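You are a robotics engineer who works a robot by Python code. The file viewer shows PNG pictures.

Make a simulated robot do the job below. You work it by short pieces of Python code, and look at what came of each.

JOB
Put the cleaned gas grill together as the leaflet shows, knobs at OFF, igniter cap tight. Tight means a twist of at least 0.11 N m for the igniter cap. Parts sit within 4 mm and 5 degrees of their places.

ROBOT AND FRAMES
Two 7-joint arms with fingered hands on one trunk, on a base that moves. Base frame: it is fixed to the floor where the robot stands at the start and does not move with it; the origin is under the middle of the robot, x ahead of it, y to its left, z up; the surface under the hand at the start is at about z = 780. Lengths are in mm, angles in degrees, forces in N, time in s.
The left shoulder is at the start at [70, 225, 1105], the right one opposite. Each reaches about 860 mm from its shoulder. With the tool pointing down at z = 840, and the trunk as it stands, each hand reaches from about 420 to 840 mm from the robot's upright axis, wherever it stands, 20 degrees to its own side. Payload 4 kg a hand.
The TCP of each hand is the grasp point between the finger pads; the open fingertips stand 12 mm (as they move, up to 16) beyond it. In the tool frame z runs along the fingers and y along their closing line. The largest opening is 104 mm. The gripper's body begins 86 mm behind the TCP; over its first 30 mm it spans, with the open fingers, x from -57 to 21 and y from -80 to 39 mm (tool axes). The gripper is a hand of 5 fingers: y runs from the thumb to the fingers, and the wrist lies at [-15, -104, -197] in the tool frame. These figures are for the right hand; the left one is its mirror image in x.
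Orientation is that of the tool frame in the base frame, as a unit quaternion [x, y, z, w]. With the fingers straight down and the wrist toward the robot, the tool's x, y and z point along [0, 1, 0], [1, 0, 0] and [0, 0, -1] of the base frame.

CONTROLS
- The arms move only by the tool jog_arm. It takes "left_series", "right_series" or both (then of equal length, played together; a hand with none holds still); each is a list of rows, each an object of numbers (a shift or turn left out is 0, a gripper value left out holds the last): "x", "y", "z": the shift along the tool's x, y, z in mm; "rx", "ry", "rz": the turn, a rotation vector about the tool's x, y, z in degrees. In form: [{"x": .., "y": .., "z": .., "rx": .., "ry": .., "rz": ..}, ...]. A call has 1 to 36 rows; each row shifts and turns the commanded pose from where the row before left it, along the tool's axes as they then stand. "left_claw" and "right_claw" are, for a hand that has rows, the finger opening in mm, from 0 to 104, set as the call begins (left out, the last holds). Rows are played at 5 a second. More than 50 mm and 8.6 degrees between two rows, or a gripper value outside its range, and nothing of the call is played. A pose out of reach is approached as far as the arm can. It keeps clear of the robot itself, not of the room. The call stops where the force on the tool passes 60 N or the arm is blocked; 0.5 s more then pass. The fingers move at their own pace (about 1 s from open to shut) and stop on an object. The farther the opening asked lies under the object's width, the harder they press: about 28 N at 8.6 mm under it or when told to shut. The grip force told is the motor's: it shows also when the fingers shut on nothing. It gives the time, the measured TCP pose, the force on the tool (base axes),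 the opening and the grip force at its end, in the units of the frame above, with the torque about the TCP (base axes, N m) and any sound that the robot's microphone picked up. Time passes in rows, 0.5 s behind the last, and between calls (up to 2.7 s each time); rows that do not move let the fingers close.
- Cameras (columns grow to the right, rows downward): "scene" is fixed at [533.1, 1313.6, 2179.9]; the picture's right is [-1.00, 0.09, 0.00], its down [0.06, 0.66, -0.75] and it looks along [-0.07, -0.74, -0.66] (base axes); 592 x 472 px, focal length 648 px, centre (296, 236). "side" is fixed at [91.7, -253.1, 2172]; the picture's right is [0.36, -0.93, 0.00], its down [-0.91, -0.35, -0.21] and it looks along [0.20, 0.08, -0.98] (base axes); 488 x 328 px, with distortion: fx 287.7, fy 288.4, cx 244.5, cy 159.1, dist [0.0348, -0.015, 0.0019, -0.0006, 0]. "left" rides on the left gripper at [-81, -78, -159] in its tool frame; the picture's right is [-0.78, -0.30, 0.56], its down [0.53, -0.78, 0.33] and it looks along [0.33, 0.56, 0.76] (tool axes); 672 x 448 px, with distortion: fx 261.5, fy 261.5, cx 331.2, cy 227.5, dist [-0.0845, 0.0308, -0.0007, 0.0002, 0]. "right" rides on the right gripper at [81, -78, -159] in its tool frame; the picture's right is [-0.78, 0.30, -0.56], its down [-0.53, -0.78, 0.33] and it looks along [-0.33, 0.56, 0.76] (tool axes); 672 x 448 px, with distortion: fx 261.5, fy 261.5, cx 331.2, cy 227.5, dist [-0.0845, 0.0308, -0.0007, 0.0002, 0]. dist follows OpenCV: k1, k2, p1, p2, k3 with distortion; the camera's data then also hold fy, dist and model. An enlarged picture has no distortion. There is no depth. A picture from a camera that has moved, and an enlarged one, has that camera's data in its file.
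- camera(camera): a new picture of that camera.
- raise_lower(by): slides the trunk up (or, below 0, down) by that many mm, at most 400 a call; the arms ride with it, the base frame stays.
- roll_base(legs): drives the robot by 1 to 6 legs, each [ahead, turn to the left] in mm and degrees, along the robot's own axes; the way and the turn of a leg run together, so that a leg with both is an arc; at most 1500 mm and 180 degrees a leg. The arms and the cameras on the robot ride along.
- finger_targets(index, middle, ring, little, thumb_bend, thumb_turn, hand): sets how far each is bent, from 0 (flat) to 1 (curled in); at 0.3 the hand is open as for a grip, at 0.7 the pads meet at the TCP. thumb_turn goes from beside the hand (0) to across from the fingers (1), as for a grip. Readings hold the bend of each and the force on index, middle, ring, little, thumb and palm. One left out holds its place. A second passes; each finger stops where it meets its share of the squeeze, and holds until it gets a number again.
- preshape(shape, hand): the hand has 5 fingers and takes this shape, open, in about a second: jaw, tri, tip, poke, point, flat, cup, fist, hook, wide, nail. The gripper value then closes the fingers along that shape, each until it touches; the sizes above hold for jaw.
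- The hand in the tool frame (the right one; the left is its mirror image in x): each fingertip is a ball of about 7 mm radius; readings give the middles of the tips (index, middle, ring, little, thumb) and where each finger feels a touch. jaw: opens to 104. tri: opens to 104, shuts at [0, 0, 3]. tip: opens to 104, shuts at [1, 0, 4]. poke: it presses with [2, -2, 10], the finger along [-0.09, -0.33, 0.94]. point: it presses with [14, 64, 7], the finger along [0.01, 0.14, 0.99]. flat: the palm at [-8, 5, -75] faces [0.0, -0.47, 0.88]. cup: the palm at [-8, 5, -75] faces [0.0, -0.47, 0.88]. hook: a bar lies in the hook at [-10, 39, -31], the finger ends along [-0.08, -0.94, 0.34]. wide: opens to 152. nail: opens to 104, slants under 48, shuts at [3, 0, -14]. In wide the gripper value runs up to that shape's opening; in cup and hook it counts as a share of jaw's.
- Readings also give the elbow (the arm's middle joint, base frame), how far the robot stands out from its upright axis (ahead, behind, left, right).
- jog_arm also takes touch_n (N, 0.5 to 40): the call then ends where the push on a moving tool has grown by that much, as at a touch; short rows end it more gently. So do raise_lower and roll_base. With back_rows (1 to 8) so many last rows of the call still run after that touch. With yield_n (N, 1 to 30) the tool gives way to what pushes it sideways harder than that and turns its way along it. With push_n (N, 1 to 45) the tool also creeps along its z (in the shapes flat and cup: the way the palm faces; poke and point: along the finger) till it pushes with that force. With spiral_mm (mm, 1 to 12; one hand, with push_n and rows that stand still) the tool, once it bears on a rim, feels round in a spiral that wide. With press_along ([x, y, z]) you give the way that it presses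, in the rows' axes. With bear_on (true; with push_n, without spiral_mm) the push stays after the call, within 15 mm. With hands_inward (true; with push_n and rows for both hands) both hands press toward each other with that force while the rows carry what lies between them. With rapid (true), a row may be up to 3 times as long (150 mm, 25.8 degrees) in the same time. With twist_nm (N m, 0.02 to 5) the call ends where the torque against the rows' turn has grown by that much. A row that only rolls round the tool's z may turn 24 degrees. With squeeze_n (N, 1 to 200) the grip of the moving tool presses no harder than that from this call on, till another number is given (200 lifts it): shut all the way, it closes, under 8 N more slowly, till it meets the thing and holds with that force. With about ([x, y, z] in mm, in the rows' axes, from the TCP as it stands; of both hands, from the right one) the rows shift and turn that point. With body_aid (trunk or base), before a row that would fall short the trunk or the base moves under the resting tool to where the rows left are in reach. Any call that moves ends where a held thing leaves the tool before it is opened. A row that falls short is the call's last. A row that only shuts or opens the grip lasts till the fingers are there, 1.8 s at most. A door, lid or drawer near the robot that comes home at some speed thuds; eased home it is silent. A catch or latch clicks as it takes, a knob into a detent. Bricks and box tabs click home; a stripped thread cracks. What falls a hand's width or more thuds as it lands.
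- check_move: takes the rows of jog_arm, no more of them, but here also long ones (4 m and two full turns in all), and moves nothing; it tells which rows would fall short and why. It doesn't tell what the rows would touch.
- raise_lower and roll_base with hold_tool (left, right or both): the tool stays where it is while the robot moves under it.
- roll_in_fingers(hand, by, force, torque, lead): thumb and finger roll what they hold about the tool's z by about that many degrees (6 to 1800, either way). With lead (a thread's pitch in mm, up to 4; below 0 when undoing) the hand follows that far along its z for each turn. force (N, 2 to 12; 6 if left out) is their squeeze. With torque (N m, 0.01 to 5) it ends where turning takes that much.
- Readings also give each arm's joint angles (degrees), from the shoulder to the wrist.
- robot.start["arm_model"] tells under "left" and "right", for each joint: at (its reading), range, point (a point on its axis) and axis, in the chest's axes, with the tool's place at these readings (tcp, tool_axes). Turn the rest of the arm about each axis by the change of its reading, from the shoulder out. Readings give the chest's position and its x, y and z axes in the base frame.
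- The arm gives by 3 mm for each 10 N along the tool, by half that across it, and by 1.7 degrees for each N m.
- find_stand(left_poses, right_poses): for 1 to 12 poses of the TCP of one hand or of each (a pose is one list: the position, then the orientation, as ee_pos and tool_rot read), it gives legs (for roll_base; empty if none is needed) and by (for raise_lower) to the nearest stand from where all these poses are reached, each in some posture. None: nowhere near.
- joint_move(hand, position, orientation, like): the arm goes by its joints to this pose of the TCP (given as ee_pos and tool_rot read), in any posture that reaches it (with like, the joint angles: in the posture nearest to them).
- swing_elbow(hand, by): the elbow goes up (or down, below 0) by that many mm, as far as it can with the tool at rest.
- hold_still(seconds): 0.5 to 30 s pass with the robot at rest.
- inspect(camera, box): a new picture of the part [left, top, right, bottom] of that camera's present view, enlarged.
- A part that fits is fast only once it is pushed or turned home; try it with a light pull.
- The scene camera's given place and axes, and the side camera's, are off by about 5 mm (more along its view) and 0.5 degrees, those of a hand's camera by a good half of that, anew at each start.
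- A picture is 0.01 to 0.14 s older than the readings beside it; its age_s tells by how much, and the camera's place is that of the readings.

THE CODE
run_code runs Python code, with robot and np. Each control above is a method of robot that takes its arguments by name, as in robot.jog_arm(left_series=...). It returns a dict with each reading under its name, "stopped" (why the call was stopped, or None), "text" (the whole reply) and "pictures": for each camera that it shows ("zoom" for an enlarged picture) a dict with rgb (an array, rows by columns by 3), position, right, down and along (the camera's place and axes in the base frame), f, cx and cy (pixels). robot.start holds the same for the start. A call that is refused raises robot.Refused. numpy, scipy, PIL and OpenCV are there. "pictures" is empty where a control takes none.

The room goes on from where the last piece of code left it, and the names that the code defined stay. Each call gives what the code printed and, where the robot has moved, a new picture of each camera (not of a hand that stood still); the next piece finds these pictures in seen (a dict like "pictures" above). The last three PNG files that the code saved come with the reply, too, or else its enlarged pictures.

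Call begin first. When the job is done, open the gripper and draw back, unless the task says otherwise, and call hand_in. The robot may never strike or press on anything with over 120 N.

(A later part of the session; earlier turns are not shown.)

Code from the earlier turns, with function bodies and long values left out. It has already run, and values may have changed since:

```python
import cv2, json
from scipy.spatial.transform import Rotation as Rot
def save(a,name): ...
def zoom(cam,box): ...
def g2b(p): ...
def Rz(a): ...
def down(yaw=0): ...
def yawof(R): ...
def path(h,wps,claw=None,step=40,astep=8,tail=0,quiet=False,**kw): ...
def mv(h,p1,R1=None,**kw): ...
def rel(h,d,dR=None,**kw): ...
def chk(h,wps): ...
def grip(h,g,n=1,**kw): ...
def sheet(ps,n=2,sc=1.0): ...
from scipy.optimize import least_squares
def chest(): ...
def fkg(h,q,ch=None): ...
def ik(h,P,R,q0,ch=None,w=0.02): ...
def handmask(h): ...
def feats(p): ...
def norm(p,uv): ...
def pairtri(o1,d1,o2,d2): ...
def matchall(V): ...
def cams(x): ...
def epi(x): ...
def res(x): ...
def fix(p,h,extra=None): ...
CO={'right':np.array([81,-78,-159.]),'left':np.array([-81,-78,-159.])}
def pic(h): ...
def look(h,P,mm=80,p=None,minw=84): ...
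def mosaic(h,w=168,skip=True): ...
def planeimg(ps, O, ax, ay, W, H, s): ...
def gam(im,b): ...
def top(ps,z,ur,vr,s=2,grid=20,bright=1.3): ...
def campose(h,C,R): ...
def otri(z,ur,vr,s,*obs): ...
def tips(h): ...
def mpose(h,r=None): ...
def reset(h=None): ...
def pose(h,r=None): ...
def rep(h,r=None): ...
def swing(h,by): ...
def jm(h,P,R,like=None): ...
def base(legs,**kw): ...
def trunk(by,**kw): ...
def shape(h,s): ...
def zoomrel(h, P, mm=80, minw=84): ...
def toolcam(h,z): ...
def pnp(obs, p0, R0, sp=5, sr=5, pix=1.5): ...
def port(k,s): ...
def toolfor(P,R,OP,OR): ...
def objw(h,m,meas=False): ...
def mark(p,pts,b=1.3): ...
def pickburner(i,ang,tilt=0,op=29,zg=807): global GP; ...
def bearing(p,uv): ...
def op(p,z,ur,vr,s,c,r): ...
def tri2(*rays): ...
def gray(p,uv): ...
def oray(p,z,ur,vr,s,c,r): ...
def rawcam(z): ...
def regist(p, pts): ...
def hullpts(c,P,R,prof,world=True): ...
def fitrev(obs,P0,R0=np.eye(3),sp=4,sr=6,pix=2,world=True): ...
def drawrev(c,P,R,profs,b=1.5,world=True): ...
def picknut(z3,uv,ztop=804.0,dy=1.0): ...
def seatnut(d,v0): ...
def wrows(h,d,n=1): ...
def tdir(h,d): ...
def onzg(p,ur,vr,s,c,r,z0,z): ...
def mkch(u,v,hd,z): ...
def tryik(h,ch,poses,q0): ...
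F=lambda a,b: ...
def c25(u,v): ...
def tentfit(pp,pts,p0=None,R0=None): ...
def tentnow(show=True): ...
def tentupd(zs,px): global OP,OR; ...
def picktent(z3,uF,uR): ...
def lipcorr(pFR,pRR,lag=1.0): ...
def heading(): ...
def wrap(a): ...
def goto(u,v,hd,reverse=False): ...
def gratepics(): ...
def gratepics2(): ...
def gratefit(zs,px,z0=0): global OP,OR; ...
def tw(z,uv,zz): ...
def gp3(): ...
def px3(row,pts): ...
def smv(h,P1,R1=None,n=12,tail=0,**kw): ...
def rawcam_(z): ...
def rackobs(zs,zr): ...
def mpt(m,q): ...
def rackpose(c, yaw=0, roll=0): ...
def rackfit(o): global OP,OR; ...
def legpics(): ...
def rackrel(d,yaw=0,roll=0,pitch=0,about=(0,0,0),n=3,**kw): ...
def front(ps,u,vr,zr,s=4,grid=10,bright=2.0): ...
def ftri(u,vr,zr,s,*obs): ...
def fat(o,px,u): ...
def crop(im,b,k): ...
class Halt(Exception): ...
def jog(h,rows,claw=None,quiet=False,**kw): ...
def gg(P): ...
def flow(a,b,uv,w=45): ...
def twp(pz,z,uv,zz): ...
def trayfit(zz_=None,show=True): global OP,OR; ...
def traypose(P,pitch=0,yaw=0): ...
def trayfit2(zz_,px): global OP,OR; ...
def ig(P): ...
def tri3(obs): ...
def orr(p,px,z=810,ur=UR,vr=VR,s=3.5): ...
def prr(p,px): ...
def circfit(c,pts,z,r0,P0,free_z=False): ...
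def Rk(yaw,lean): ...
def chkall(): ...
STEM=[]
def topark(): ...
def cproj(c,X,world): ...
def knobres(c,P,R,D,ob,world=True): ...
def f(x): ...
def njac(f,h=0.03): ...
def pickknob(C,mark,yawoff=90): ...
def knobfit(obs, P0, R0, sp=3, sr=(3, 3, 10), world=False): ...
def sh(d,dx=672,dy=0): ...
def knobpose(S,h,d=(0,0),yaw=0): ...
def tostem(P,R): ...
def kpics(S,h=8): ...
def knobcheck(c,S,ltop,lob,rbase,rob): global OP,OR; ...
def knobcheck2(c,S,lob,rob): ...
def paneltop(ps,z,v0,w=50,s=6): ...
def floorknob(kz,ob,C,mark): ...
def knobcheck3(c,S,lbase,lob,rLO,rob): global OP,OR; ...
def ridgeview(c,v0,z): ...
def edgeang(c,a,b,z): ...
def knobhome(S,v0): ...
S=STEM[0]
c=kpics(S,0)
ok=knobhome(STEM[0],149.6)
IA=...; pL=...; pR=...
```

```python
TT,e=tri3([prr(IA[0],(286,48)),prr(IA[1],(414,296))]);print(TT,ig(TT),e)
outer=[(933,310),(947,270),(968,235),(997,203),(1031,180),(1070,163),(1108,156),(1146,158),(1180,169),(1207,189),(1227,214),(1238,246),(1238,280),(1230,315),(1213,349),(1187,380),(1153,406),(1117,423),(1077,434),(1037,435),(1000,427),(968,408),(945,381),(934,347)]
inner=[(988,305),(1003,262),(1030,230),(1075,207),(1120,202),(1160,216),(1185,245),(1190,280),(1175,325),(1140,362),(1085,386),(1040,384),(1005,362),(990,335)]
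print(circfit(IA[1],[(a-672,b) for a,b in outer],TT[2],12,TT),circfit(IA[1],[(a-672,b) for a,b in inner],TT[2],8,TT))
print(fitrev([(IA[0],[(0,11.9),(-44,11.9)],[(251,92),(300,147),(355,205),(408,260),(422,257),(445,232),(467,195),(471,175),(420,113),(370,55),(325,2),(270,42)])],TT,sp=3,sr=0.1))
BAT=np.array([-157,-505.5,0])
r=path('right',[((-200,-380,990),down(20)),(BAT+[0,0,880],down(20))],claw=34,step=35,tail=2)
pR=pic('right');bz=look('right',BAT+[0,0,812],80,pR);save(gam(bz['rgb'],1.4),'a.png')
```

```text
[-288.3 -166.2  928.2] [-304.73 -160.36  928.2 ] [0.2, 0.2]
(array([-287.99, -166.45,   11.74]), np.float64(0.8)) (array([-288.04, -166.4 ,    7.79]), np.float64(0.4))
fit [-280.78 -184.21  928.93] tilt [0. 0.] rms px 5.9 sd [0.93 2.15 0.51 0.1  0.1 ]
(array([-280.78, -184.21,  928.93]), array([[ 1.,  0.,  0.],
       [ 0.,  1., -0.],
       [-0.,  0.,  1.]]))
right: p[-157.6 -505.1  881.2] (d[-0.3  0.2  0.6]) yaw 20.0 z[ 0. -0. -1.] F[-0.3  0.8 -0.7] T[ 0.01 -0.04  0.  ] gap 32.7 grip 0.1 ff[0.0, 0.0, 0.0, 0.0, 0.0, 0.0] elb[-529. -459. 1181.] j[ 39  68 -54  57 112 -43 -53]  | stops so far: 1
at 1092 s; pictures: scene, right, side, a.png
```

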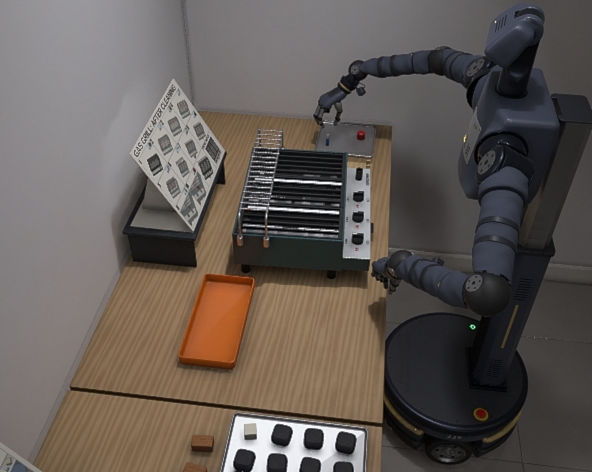

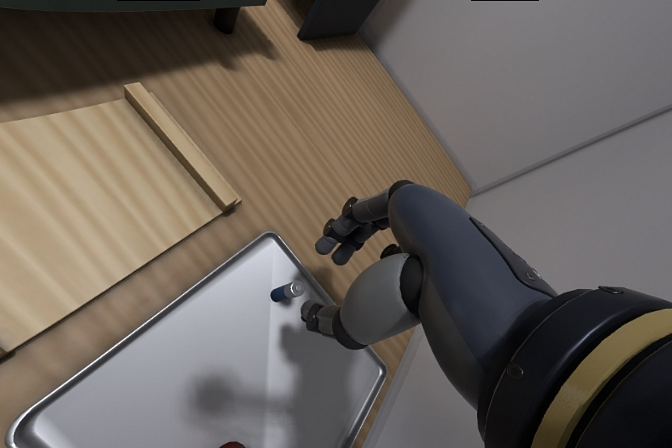

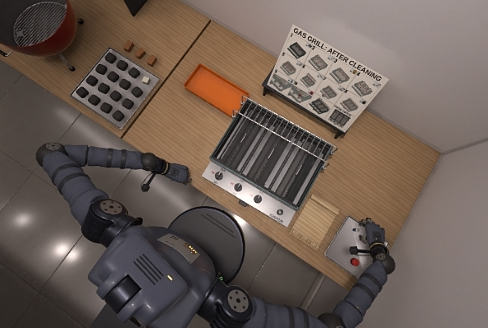

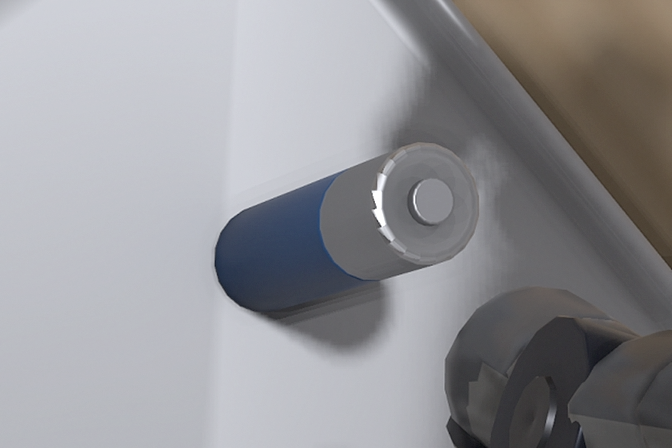

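```python
TT=np.array([-288.1,-166.3,928.2])
BP=[(0,7.1),(49,7.1)]
sil=[(214,262),(220,232),(240,212),(300,187),(360,163),(415,143),(450,146),(472,170),(479,200),(472,235),(445,260),(380,280),(320,296),(265,311),(240,305),(220,285)]
def f(x):
    h=hullpts(bz,np.array([x[0],x[1],784.]),np.eye(3),[(0,x[2]),(x[3],x[2])]);return np.array([cv2.pointPolygonTest(h,(float(a),float(b)),True) for a,b in sil])
s=least_squares(f,np.array([-157,-505.5,7.1,49]),jac=njac(f));print(s.x,np.sqrt(np.mean(s.fun**2)))
BP=[(0,s.x[2]),(s.x[3],s.x[2])]
Bc=np.array([s.x[0],s.x[1],784])-(mpose('right')[0]-pose('right')[0])*[1,1,0]
R=down(20);P=Bc+[0,0,46.7]-R@[0,1.5,0]
r=mv('right',P+[0,0,20],R,claw=26,step=10,tail=2)
r=mv('right',P,R,step=4,touch_n=2,tail=1)
assert not r['stopped']
BXB=[255,232,367,307]
b0=zoom('right',BXB)
r=grip('right',0,n=6,squeeze_n=6)
r=grip('right',0,n=2,squeeze_n=10);tips('right')
b1=zoom('right',BXB);pk0=pose('right')
save(gam(sheet([b0,b1]),1.5),'a.png')
```

```text
[-156.42 -506.59    6.92   48.28] 0.9027537657365967
right: p[-157.8 -507.7  850.1] (d[-0.4 -0.5 -0.8]) yaw 20.0 z[-0. -0. -1.] F[-0.1 -0.1  0.9] T[-0.03  0.    0.  ] gap 25.4 grip 0.1 ff[0.0, 0.0, 0.0, 0.0, 0.0, 0.0] elb[-516. -446. 1165.] j[ 38  64 -52  51 114 -43 -58]  | stops so far: 1
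right: p[-158.  -507.2  829.8] (d[-1.   0.3 -1.9]) yaw 20.0 z[-0. -0. -1.] F[ 0.9 -0.   0.6] T[-0.01 -0.01 -0.01] gap 25.4 grip 0.1 ff[0.0, 0.0, 0.0, 0.0, 0.1, 0.0] elb[-512. -437. 1152.] j[ 37  61 -51  47 114 -42 -62]  | stops so far: 1
right: p[-158.3 -507.1  829.3] (d[-0.8  0.1 -1.4]) yaw 20.0 z[-0. -0. -1.] F[-0.7  0.3 -0.2] T[0.02 0.   0.01] gap 5.9 grip 5.1 ff[2.3, 2.9, 0.0, 0.0, 4.6, 0.1] elb[-512. -437. 1152.] j[ 37  61 -51  47 114 -42 -62]  | stops so far: 1
right: p[-158.4 -507.1  829. ] (d[-0.7  0.1 -1.1]) yaw 20.0 z[-0. -0. -1.] F[1.2 0.3 0.6] T[ 0.02 -0.02  0.02] gap 6.1 grip 9.4 ff[4.1, 5.2, 0.0, 0.0, 8.6, 0.0] elb[-512. -437. 1152.] j[ 37  61 -51  47 114 -42 -62]  | stops so far: 1
tips tool [[8.3, 9.7, 4.1], [-8.4, 8.7, 3.7], [-24.8, -4.2, -65.0], [-36.5, -6.2, -70.4], [0.3, -10.6, 2.4]]
tips world [[-152.2, -496.0, 824.9], [-147.4, -512.0, 825.3], [-153.9, -531.8, 894.0], [-151.7, -543.4, 899.5], [-168.5, -510.4, 826.6]]
at 1098 s; pictures: scene, right, side, a.png
```

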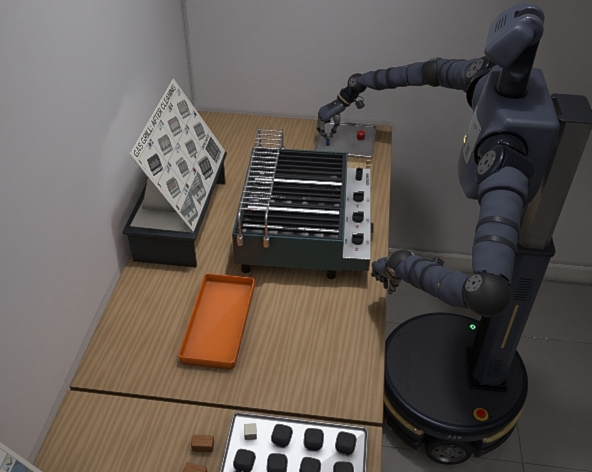

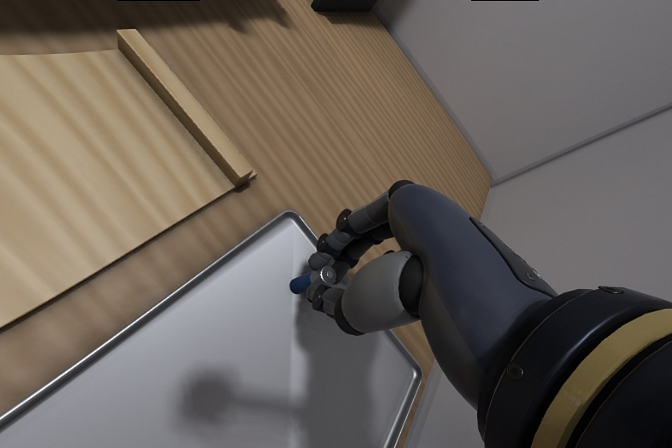

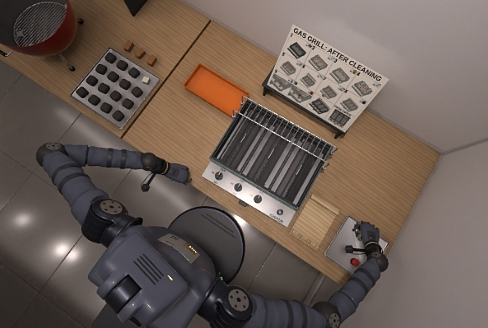

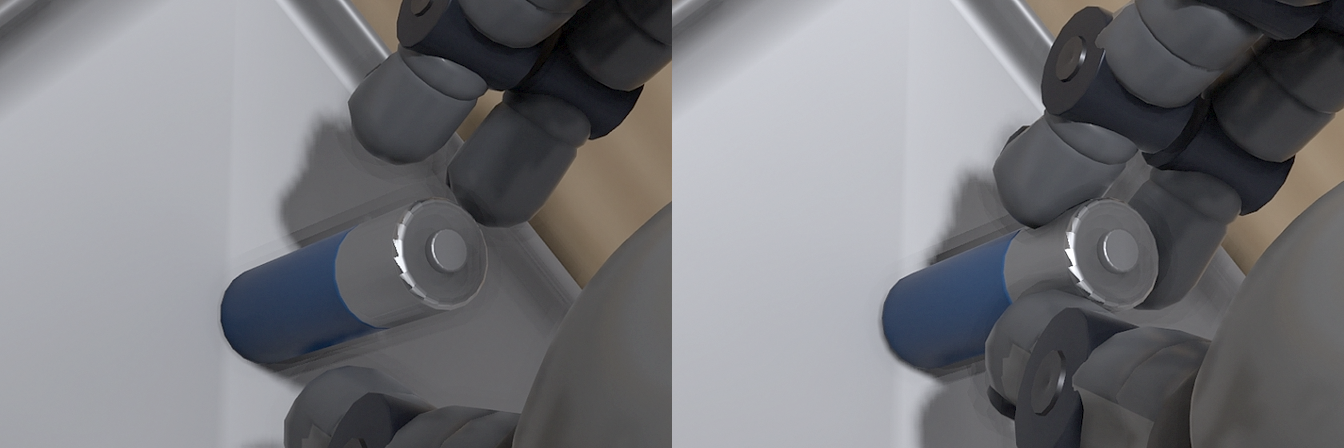

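```python
import inspect as _i
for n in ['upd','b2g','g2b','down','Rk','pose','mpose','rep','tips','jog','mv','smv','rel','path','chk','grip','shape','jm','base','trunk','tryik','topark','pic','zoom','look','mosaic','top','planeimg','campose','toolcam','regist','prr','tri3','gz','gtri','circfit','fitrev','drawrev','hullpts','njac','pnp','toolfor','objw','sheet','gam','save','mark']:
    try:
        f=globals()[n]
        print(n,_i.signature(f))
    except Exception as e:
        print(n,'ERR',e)
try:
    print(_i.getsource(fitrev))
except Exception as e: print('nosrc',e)
print(BP,Bc,pk0,BXB,TT)
print(rep('right'))
print(rep('left'))
```

```text
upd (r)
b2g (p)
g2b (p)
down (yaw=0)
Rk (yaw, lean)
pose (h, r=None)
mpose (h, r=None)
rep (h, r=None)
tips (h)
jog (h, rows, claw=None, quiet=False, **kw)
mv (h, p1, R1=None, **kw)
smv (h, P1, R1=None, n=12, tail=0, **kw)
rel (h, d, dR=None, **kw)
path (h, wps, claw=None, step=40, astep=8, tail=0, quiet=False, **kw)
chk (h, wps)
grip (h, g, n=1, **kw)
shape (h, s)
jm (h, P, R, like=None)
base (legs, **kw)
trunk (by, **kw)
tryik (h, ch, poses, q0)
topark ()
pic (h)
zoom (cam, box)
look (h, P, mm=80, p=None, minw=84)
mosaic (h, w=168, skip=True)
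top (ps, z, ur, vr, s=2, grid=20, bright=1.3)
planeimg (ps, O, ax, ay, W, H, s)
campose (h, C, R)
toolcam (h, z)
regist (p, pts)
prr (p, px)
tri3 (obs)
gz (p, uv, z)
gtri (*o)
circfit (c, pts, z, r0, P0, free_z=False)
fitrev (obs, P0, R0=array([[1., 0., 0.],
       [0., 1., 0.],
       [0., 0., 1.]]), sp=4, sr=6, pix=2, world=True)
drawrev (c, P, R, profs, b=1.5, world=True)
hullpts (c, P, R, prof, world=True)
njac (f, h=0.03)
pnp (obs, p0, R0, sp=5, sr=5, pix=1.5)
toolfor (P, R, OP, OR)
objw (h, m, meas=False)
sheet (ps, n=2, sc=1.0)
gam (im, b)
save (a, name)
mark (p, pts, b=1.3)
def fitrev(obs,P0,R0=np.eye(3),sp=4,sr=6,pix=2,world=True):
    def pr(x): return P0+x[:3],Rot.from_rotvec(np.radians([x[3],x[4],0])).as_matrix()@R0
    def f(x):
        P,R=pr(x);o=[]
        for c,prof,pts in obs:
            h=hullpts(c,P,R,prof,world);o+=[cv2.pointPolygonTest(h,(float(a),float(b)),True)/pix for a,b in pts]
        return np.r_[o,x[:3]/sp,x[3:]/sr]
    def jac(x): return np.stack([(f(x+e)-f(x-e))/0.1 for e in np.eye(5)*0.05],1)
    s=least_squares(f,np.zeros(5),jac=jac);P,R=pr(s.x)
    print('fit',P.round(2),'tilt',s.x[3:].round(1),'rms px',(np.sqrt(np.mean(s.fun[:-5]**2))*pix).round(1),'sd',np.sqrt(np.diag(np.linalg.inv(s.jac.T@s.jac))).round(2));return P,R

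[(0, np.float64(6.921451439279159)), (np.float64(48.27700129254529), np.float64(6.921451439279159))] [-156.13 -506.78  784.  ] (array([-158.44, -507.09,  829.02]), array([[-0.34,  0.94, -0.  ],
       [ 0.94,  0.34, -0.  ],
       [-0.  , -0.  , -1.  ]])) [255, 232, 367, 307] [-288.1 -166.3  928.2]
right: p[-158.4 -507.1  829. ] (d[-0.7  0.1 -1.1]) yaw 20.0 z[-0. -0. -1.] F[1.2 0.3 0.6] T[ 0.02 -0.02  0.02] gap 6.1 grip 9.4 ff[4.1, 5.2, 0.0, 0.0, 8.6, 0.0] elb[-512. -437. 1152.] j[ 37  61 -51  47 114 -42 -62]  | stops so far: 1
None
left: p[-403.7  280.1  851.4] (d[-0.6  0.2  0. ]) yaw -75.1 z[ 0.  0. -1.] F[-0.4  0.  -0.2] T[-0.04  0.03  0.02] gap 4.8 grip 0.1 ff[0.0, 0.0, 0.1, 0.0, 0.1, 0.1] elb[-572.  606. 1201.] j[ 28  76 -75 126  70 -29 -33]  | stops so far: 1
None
at 1098 s; pictures: none, as the robot has not moved
```

```python
z0=fix(zoom('right',BXB),'right')
r=rel('right',[0,0,12],step=4)
r=rel('right',[0,0,50],step=12,tail=2)
z1=fix(zoom('right',BXB),'right')
pR=pic('right')
save(sheet([gam(z0['rgb'],1.4),gam(z1['rgb'],1.4)],2,1),'a.png')
tips('right')
```

```text
right: p[-158.4 -506.4  841. ] (d[ 0.3  2.7 -0. ]) yaw 20.0 z[-0.  0. -1.] F[0.4 0.4 0.2] T[0.01 0.02 0.02] gap 6.1 grip 10.0 ff[4.3, 5.2, 0.1, 0.0, 8.7, 0.0] elb[-519. -447. 1158.] j[ 37  62 -51  49 114 -43 -59]  | stops so far: 1
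right: p[-158.6 -506.1  890.8] (d[-0.9  1.  -0.7]) yaw 20.0 z[-0.  0. -1.] F[ 0.6  0.6 -0.4] T[-0.01 -0.04 -0.04] gap 6.1 grip 9.5 ff[4.3, 5.2, 0.1, 0.0, 8.7, 0.0] elb[-530. -460. 1188.] j[ 39  68 -52  58 111 -45 -51]  | stops so far: 1
tips tool [[8.3, 9.7, 4.1], [-8.4, 8.7, 3.7], [-24.9, -4.2, -64.8], [-36.6, -5.3, -70.5], [0.3, -10.6, 2.4]]
tips world [[-152.3, -495.0, 886.7], [-147.6, -511.1, 887.1], [-153.9, -531.1, 955.6], [-150.9, -542.5, 961.3], [-168.7, -509.5, 888.4]]
at 1101 s; pictures: scene, right, side, a.png
```

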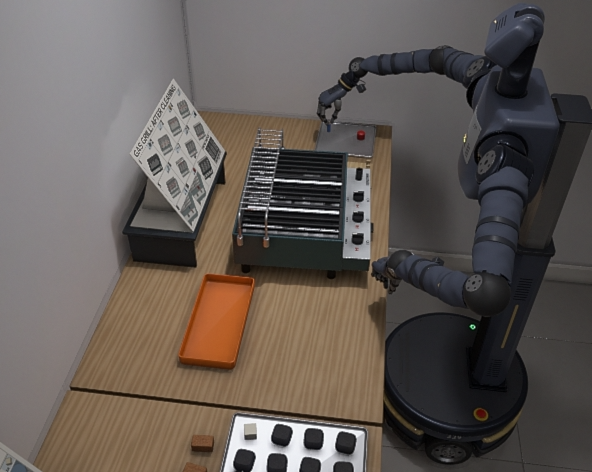

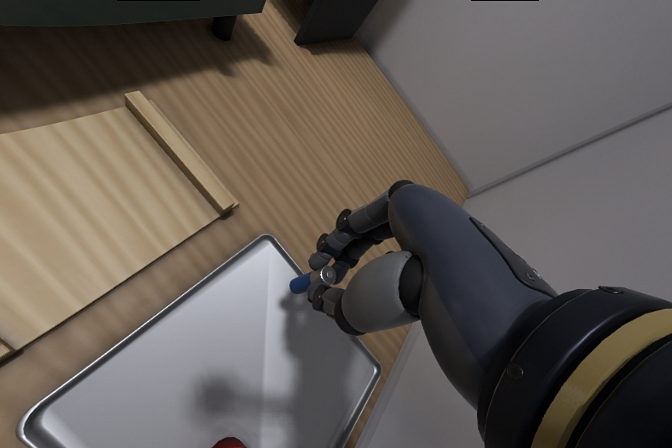

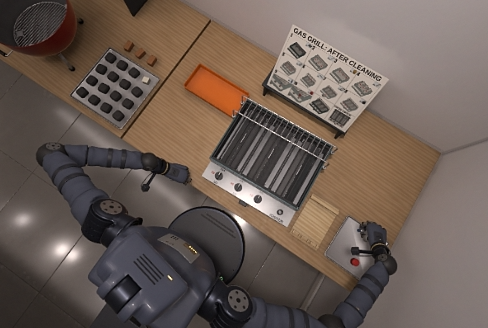

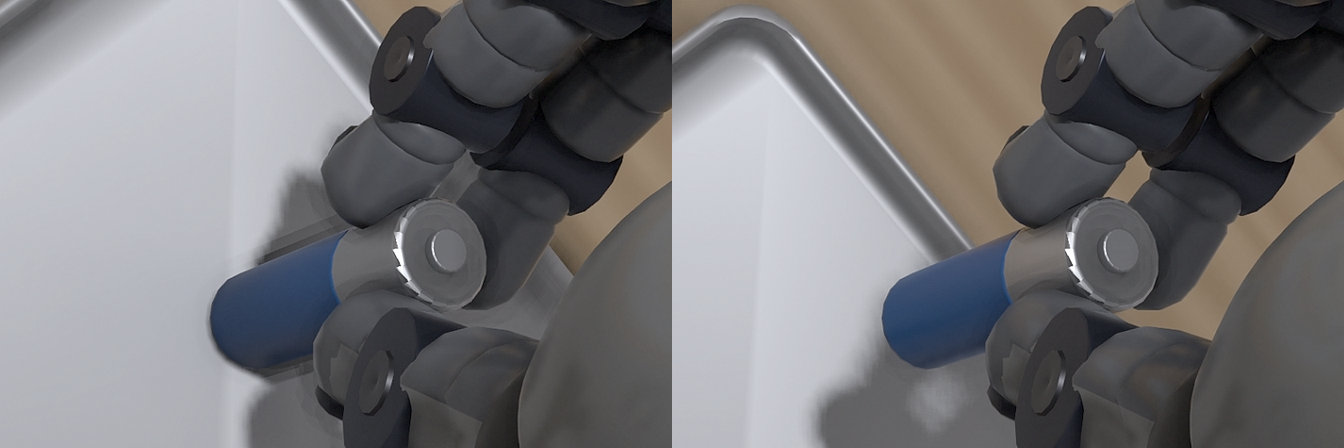

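```python
zt=toolcam('right',z1)
p_,R_=pk0
OP0=R_.T@(Bc-p_);OR0=R_.T@np.eye(3)
print(OP0)
ptsB=[(210,320),(218,346),(233,361),(253,368),(273,362),(223,292),(278,264),(338,234),(313,343),(438,198),(468,210),(485,250),(476,290),(448,309),(212,305)]
OP,OR=fitrev([(zt,BP,ptsB)],OP0,OR0,sp=1.5,sr=3,world=False)
print(OP,OR[:,2], 'top',OP+OR[:,2]*48.3)
im=drawrev(zt,OP,OR,[BP,[BP[1]]],world=False)
save(cv2.resize(im,None,fx=1.5,fy=1.5),'a.png')
chk('right',[((-158,-506,1000),down(20)),((-280,-400,1020),down(20)),((-290,-280,1020),down(60)),((-290,-167,1000),down(75)),((-288,-166,936),down(75))])
```

```text
[-0.47  2.32 45.02]
fit [ 0.14  2.58 47.01] tilt [1.9 1.5] rms px 2.8 sd [0.44 0.42 1.22 0.48 0.5 ]
[ 0.14  2.58 47.01] [-0.03  0.03 -1.  ] top [-1.2   4.16 -1.24]
every row is in reach
right fingertips at the last pose, as now bent (base frame): [[168.0, -370.0, 933.0], [183.0, -380.0, 933.0], [192.0, -398.0, 1003.0], [202.0, -404.0, 1008.0], [166.0, -393.0, 934.0]]
at 1101 s; pictures: scene, side, a.png
```

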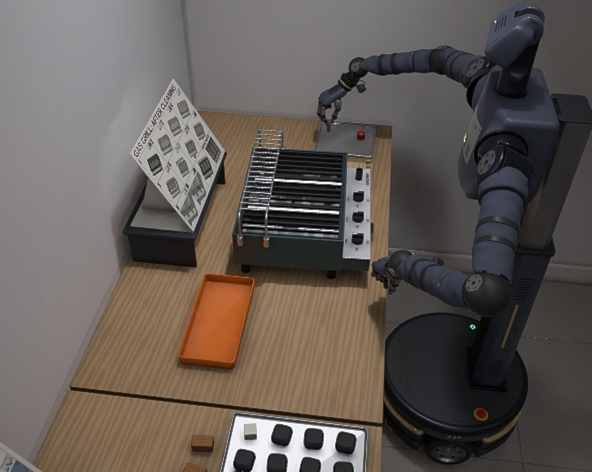

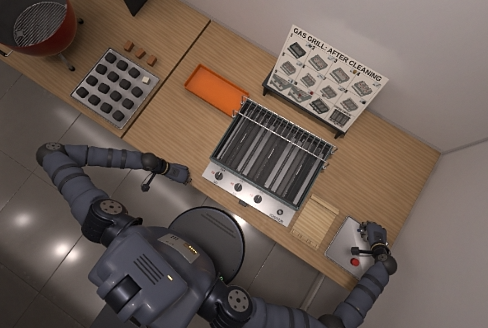

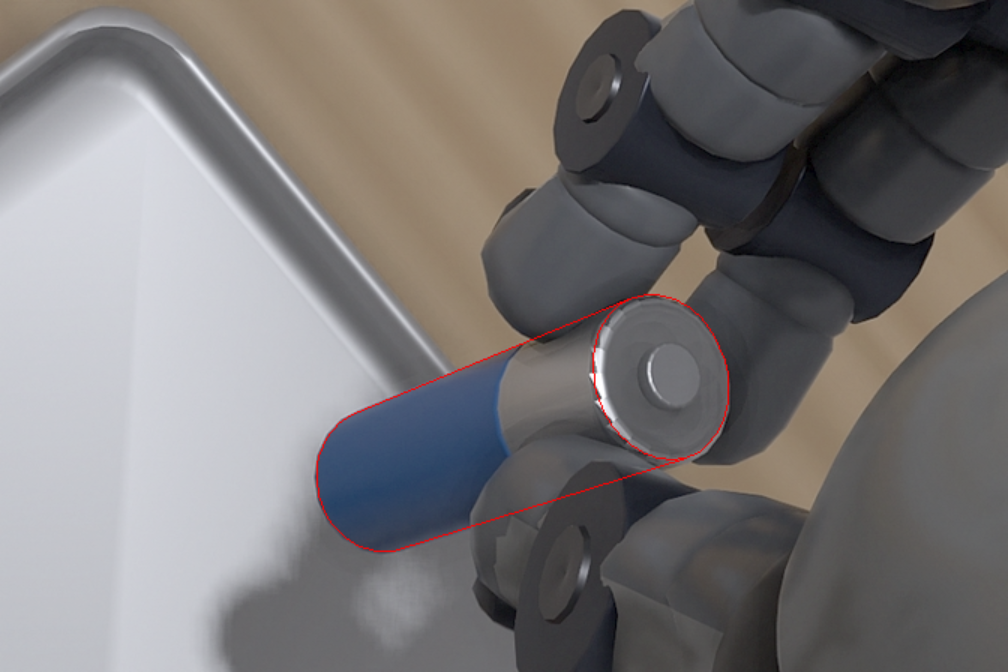

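```python
OP,OR=OP0.copy(),OR0.copy()
r=path('right',[((-158,-506,1000),down(20)),((-280,-400,1020),down(20)),((-290,-280,1020),down(60)),((-290,-168,1020),down(75))],step=30,astep=6)
Pt,Rt=toolfor(TT+[0,0,22],Rz(75-20),OP,OR)
print(Pt,np.round(Rt,2))
r=smv('right',Pt,down(75),n=5,tail=2)
pL=pic('left');pR=pic('right')
zr=look('right',TT+[0,0,25],mm=110,p=pR)
zl=look('left',TT+[0,0,30],mm=150,p=pL)
save(sheet([gam(zr['rgb'],1.5),gam(zl['rgb'],1.5)],2,1),'a.png')
save(pL['rgb'],'b.png')
```

```text
right: p[-291.7 -167.6 1021.4] (d[-0.6  0.1  0.4]) yaw 75.0 z[ 0.  0. -1.] F[ 0.2 -0.3 -1. ] T[-0.01  0.01  0.  ] gap 6.4 grip 9.7 ff[6.0, 7.9, 0.0, 0.1, 9.2, 0.0] elb[-538. -473. 1228.] j[ 50  75 -58 122 100 -58 -37]  | stops so far: 1
[-289.17 -168.37  995.22] [[-0.97  0.26  0.  ]
 [ 0.26  0.97 -0.  ]
 [-0.   -0.   -1.  ]]
right: p[-288.6 -168.5  995. ] (d[ 0.8 -0.1 -0.3]) yaw 75.0 z[ 0.  0. -1.] F[-1.3  0.4  0.3] T[-0.02 -0.02 -0.01] gap 6.4 grip 10.3 ff[6.0, 7.9, 0.1, 0.0, 9.1, 0.1] elb[-537. -470. 1218.] j[ 47  74 -59 120  98 -56 -39]  | stops so far: 1
at 1107 s; pictures: scene, right, side, a.png, b.png
```

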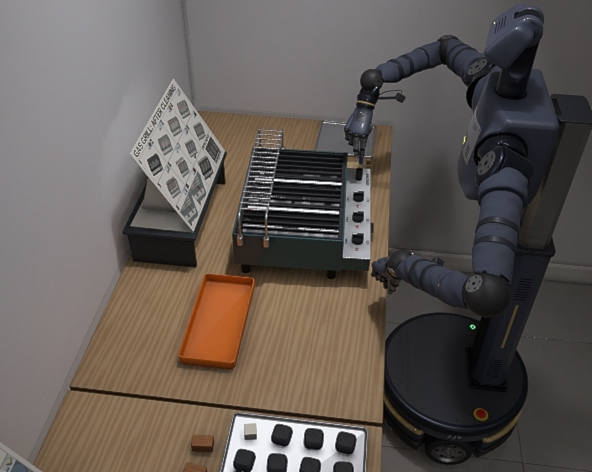

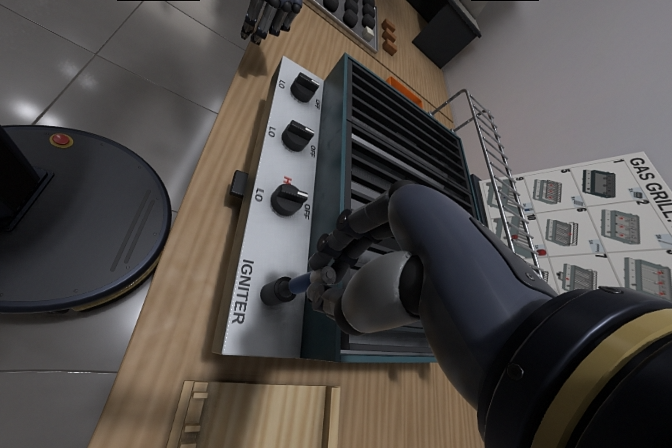

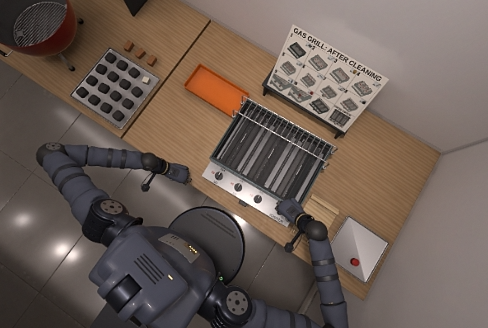

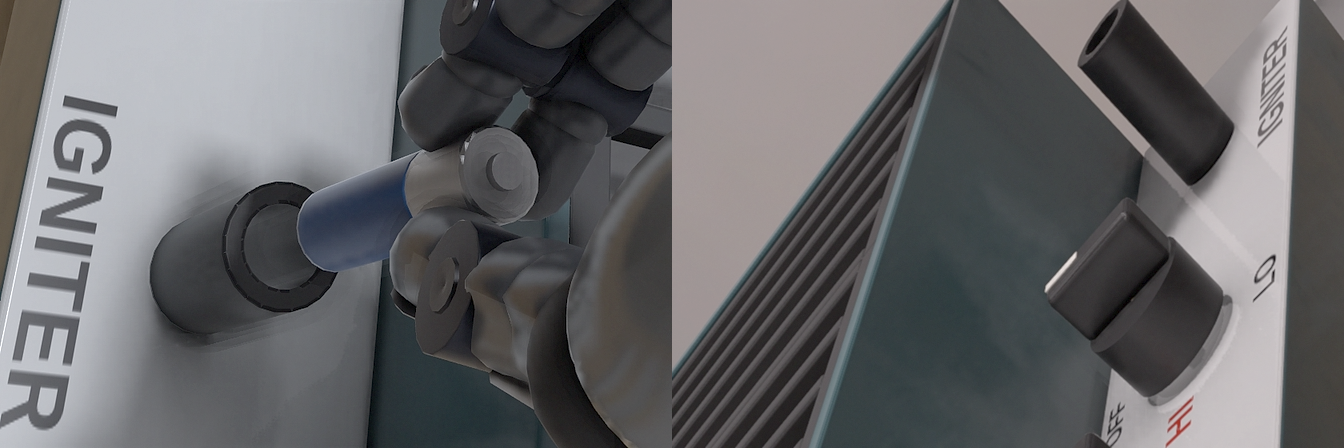

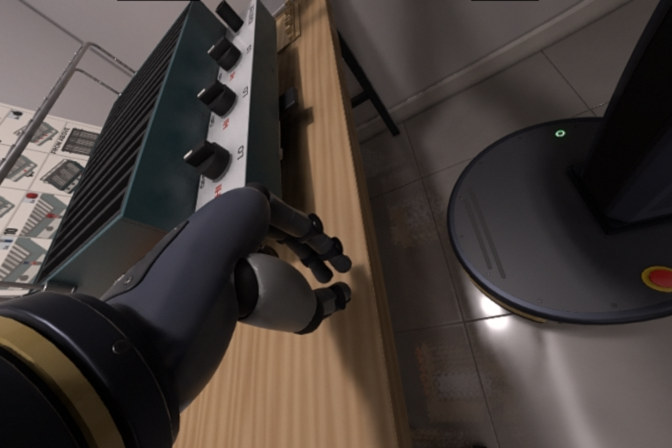

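```python
pl,Rl=pose('left')
print(CO['left'],pl+Rl@CO['left'])
ax=Rl@np.array([0.33,0.56,0.76]);print('axis',ax.round(2))
hz=np.array([ax[0],ax[1],0]);hz/=np.linalg.norm(hz)
k=np.cross(hz,[0,0,1.])
for ang,yawd,C in [(18,0,(-490,250,1020)),(18,10,(-500,230,1020)),(20,0,(-480,220,1030))]:
    Rn=Rz(yawd)@Rot.from_rotvec(k*np.radians(ang)).as_matrix()@Rl
    P=campose('left',C,Rn)
    box=np.array([[x,y,z] for x in(-24,58) for y in(-55,45) for z in(-129,11)])@Rn.T+P
    d=Rn.T@(TT+[0,0,25]-np.array(C));
    dc=np.array([d@[-0.78,-0.30,0.56],d@[0.53,-0.78,0.33],d@[0.33,0.56,0.76]])
    print(P.round(),box.max(0).round(),box.min(0).round(),(dc[:2]/dc[2]*261+[331,227]).round(),np.linalg.norm(d).round())
    chk('left',[(P,Rn)])
```

```text
[ -81.  -78. -159.] [-502.25  334.54 1010.25]
axis [ 0.46 -0.46 -0.76]
[-360.  165.  902.] [-292.  260. 1046.] [-424.  114.  874.] [289.  82.] 467.0
every row is in reach
left fingertips at the last pose, as now bent (base frame): [[162.0, -55.0, 900.0], [180.0, -53.0, 903.0], [185.0, -22.0, 957.0], [195.0, -18.0, 965.0], [170.0, -36.0, 897.0]]
[-357.  169.  902.] [-286.  265. 1046.] [-433.  117.  874.] [315.  47.] 454.0
every row is in reach
left fingertips at the last pose, as now bent (base frame): [[167.0, -53.0, 900.0], [185.0, -48.0, 903.0], [184.0, -16.0, 957.0], [193.0, -11.0, 965.0], [172.0, -32.0, 897.0]]
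[-347.  132.  918.] [-280.  230. 1062.] [-414.   81.  887.] [303.  98.] 438.0
every row is in reach
left fingertips at the last pose, as now bent (base frame): [[168.0, -90.0, 916.0], [185.0, -88.0, 919.0], [190.0, -55.0, 972.0], [199.0, -51.0, 980.0], [176.0, -70.0, 912.0]]
at 1107 s; pictures: scene, side
```

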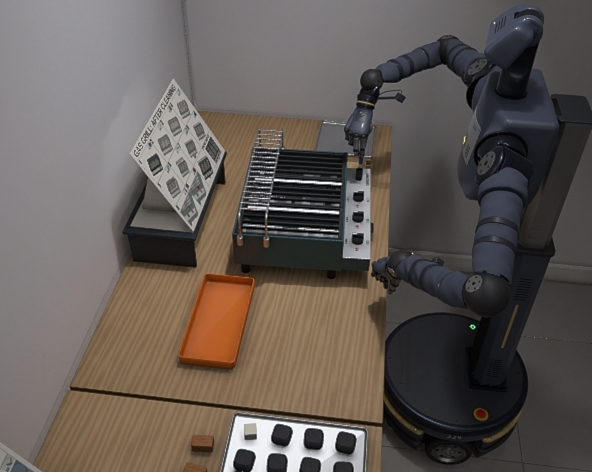

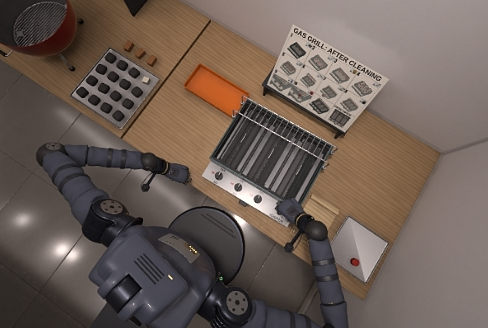

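```python
ang,yawd,C=15,-15,(-485,170,1085)
Rn=Rz(yawd)@Rot.from_rotvec(k*np.radians(ang)).as_matrix()@Rl
P=campose('left',C,Rn)
box=np.array([[x,y,z] for x in(-24,58) for y in(-55,45) for z in(-129,11)])@Rn.T+P
d=Rn.T@(TT+[0,0,25]-np.array(C));dc=np.array([d@[-0.78,-0.30,0.56],d@[0.53,-0.78,0.33],d@[0.33,0.56,0.76]])
print(P.round(),box.max(0).round(),box.min(0).round(),(dc[:2]/dc[2]*261+[331,227]).round(),np.linalg.norm(d).round())
wps=[(pl+[0,0,115],Rl),(P,Rn)]
r=chk('left',wps)
if 'every row is in reach' in r['text'] and box.min(0)[2]>930:
    path('left',wps,tail=2)
    pL=pic('left');zl=look('left',TT+[0,0,25],mm=120,p=pL);save(gam(zl['rgb'],1.5),'a.png')
```

```text
[-385.   60.  960.] [-325.  143. 1102.] [-427.   13.  934.] [268. 185.] 411.0
every row is in reach
left fingertips at the last pose, as now bent (base frame): [[113.0, -150.0, 957.0], [131.0, -153.0, 960.0], [145.0, -127.0, 1015.0], [156.0, -126.0, 1023.0], [126.0, -133.0, 955.0]]
left: p[-386.2   60.7  959.3] (d[-0.6  0.5 -0.1]) yaw -90.8 z[ 0.13 -0.22 -0.96] F[-0.3 -0.3  0.1] T[-0.01 -0.02  0.02] gap 4.8 grip 0.0 ff[0.0, 0.1, 0.0, 0.1, 0.0, 0.1] elb[-467.  510. 1097.] j[ 37  44 -71 133  53 -48 -14]  | stops so far: 1
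at 1109 s; pictures: scene, left, side, a.png
```

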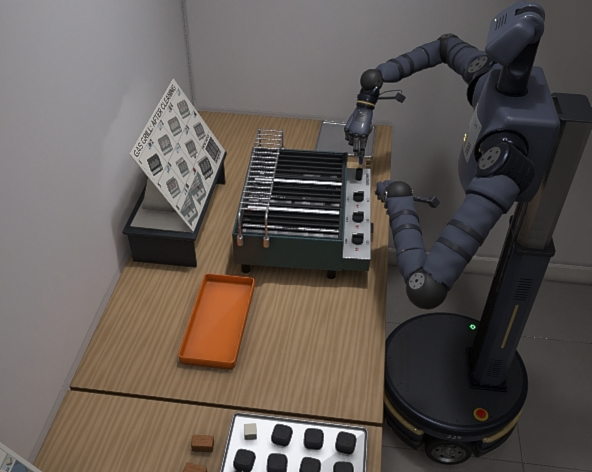

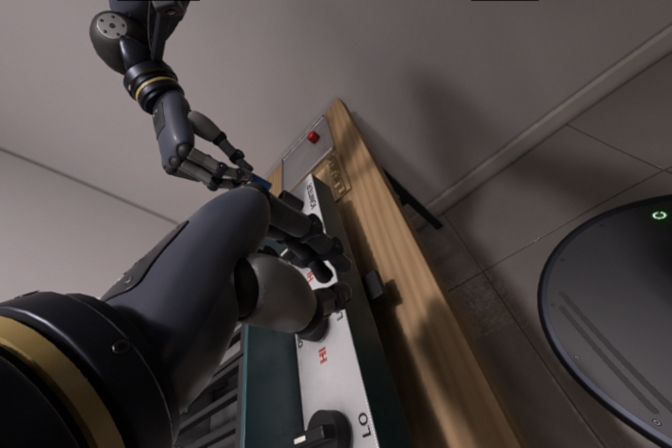

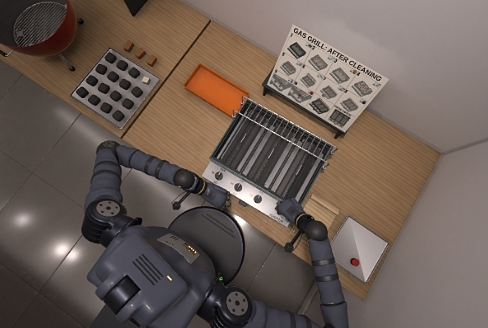

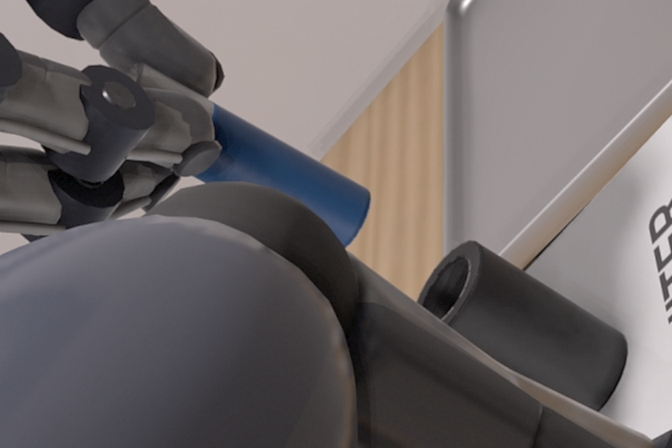

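```python
pl,Rl=pose('left');C=pl+Rl@CO['left']
rt=Rl@np.array([-0.78,-0.30,0.56]);rt/=np.linalg.norm(rt)
for sg in(1,-1):
    Rn=Rot.from_rotvec(rt*np.radians(10*sg)).as_matrix()@Rl;C2=C+[-8,0,12]
    P=campose('left',C2,Rn)
    box=np.array([[x,y,z] for x in(-24,58) for y in(-55,45) for z in(-129,11)])@Rn.T+P
    d=Rn.T@(TT+[0,0,25]-C2);dc=np.array([d@[-0.78,-0.30,0.56],d@[0.53,-0.78,0.33],d@[0.33,0.56,0.76]])
    uv=(dc[:2]/dc[2]*261+[331,227])
    print(P.round(),box.max(0).round(),box.min(0).round(),uv.round())
    if uv[1]<170: best=(P,Rn,box)
P,Rn,box=best
if box.min(0)[2]>925: mv('left',P,Rn,tail=1)
smv('right',pose('right')[0]+[0,0,-12],n=3,tail=2)
pL=pic('left');pR=pic('right')
zr=look('right',TT+[0,0,12],mm=90,p=pR)
zl=look('left',TT+[0,0,10],mm=120,p=pL)
save(cv2.resize(gam(zr['rgb'],1.6),None,fx=1.5,fy=1.5),'a.png');save(cv2.resize(gam(zl['rgb'],1.6),None,fx=1.5,fy=1.5),'b.png')
```

```text
[-413.   35.  984.] [-348.  134. 1126.] [-451.  -16.  952.] [272. 238.]
[-379.   90.  963.] [-315.  162. 1104.] [-431.   41.  942.] [269. 145.]
left: p[-379.1   89.9  963. ] (d[-0.4  0.3  0.6]) yaw -84.0 z[ 0.17 -0.09 -0.98] F[ 0.7 -0.5  0.5] T[ 0.02  0.01 -0.01] gap 4.8 grip 0.1 ff[0.0, 0.0, 0.0, 0.1, 0.0, 0.0] elb[-473.  515. 1097.] j[ 37  46 -69 138  44 -58  -4]  | stops so far: 1
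right: p[-288.1 -168.5  983.1] (d[1.1 0.  0.2]) yaw 75.0 z[ 0.  0. -1.] F[ 0.5 -0.3 -0.4] T[0.01 0.02 0.  ] gap 6.4 grip 10.7 ff[5.9, 7.8, 0.0, 0.0, 9.1, 0.1] elb[-537. -469. 1216.] j[ 45  73 -60 119  96 -54 -41]  | stops so far: 1
at 1111 s; pictures: scene, right, left, side, a.png, b.png
```

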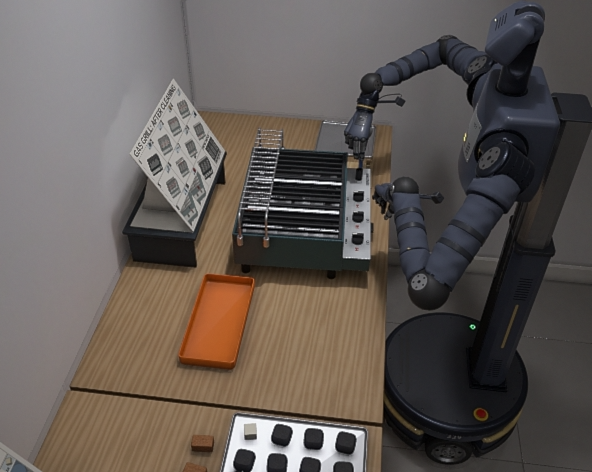

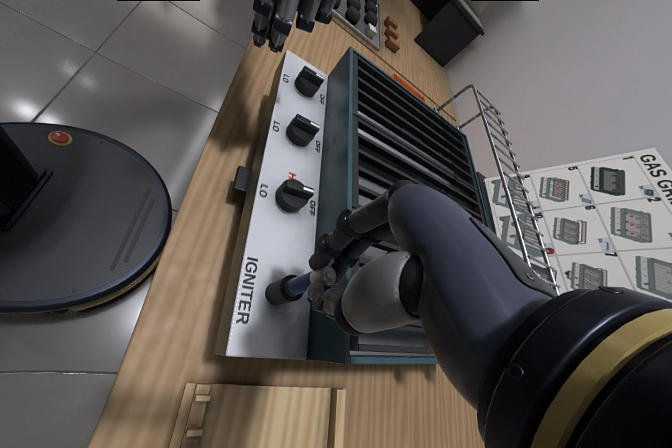

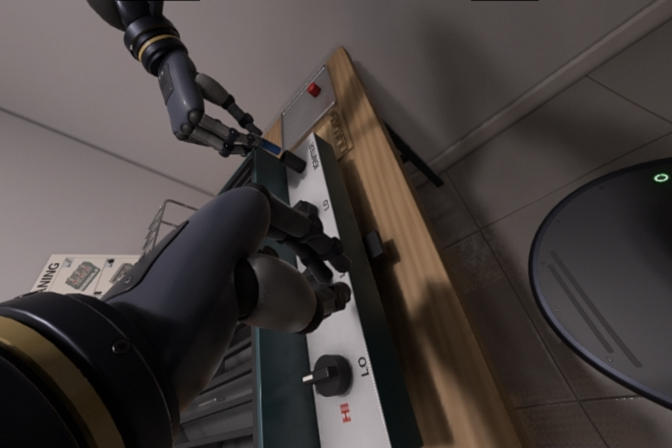

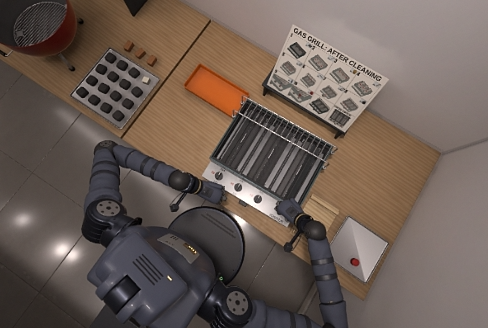

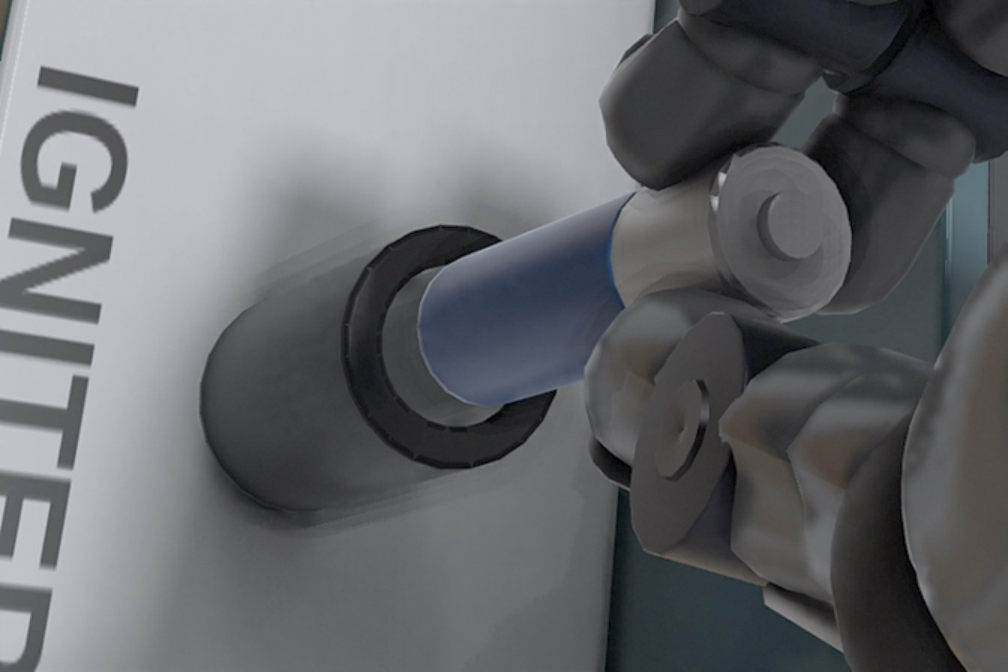

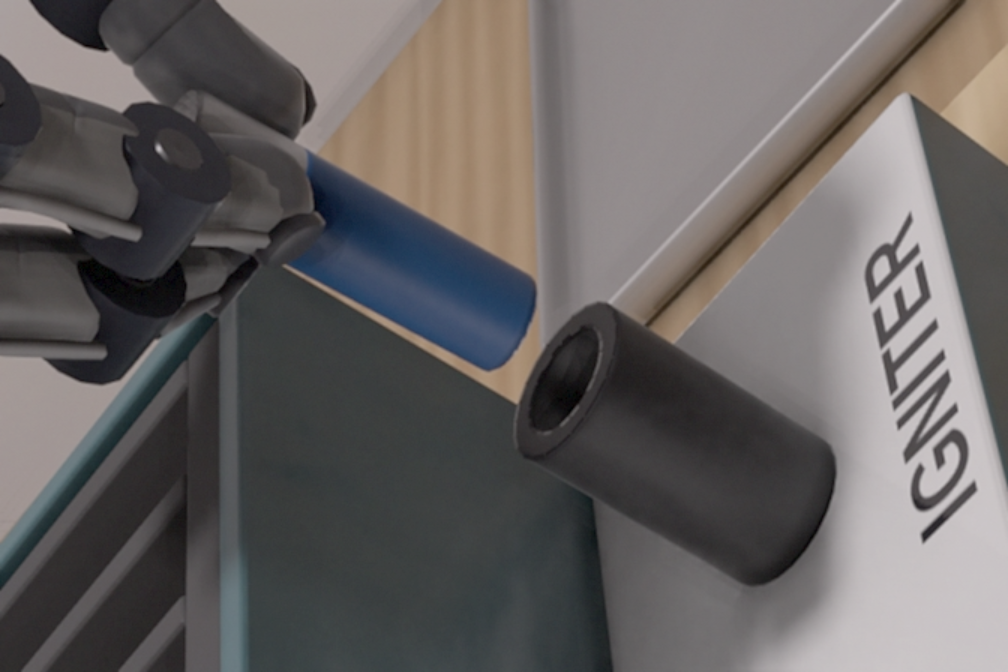

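```python
def regrev(c,items):
    # items: list of (P,R,prof,pts); shift camera across its view
    q=dict(c);d=g2b(items[0][0])-c['position'];d/=np.linalg.norm(d)
    a=np.cross(d,[0,0,1.]);a/=np.linalg.norm(a);b=np.cross(d,a)
    def cam(x): q=dict(c);q['position']=c['position']+a*x[0]+b*x[1];return q
    def f(x):
        o=[]
        for P,R,prof,pts in items:
            h=hullpts(cam(x),P,R,prof);o+=[cv2.pointPolygonTest(h,(float(u),float(v)),True) for u,v in pts]
        return np.array(o)
    def jac(x): return np.stack([(f(x+e)-f(x-e))/0.1 for e in np.eye(2)*0.05],1)
    s=least_squares(f,np.zeros(2),jac=jac);print('reg',s.x.round(2),'res',s.fun.round(1));return cam(s.x)
I3=np.eye(3)
S=lambda L:[(a/1.5,b/1.5) for a,b in L]
cr=regrev(zr,[(TT,I3,[(0,11.7)],S([(440,225),(402,237),(366,270),(344,325),(343,365),(357,410),(387,445),(435,468),(475,468),(520,447),(548,415),(490,234)])),(TT,I3,[(0,7.8)],S([(440,266),(405,283),(384,325),(384,370),(405,405),(445,427),(475,426)]))])
cl=regrev(zl,[(TT,I3,[(0,11.7),(-37.5,11.7)],S([(600,303),(570,320),(535,365),(514,425),(520,453),(600,500),(700,555),(650,329),(750,390),(820,438)])),(TT,I3,[(0,7.8)],S([(590,326),(560,345),(538,385),(529,420),(540,433),(570,412),(595,370),(602,340)]))])
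bR=S([(417,335),(425,295),(445,266),(430,372),(455,397),(480,405),(540,393),(580,381),(540,228),(630,194),(770,143),(810,155),(840,190),(851,235),(840,285),(812,313),(785,320)])
bL=S([(310,153),(400,203),(525,275),(536,295),(528,330),(508,360),(490,370),(400,324),(295,268),(195,91)])
Pb,Rb=fitrev([(cr,BP,bR),(cl,BP,bL)],objw('right',(0,0,0)),I3)
print('offset',(Pb-TT).round(2),'axis',Rb[:,2].round(3),'model',objw('right',(0,0,0))-TT)
a=drawrev(cr,Pb,Rb,[BP]);b=drawrev(cl,Pb,Rb,[BP])
for im,c in((a,cr),(b,cl)):
    for prof in([(0,11.7),(-37.5,11.7)],[(0,7.8)]): cv2.polylines(im,[hullpts(c,TT,I3,prof).astype(np.int32)],True,(0,255,0),1)
save(sheet([a,b],2,1),'a.png')
```

```text
reg [0.86 0.11] res [-1.2 -0.5  0.3  0.1 -0.7 -1.7 -0.8 -0.2  0.  -0.5 -1.7 -1.2 -0.5 -0.6  0.9 -0.2  0.2  0.1 -0.4]
reg [0.46 1.07] res [ 1.5  1.8  0.7 -0.3 -0.1  0.2  2.   0.  -1.2  0.9 -0.7 -0.5  0.4 -1.7 -0.8  1.4  0.6 -1.1]
fit [-290.27 -167.02  938.97] tilt [-0.6  2.2] rms px 1.2 sd [0.15 0.13 0.18 0.24 0.29]
offset [-2.17 -0.72 10.77] axis [0.04 0.01 1.  ] model [1.09 0.01 9.87]
at 1111 s; pictures: a.png
```

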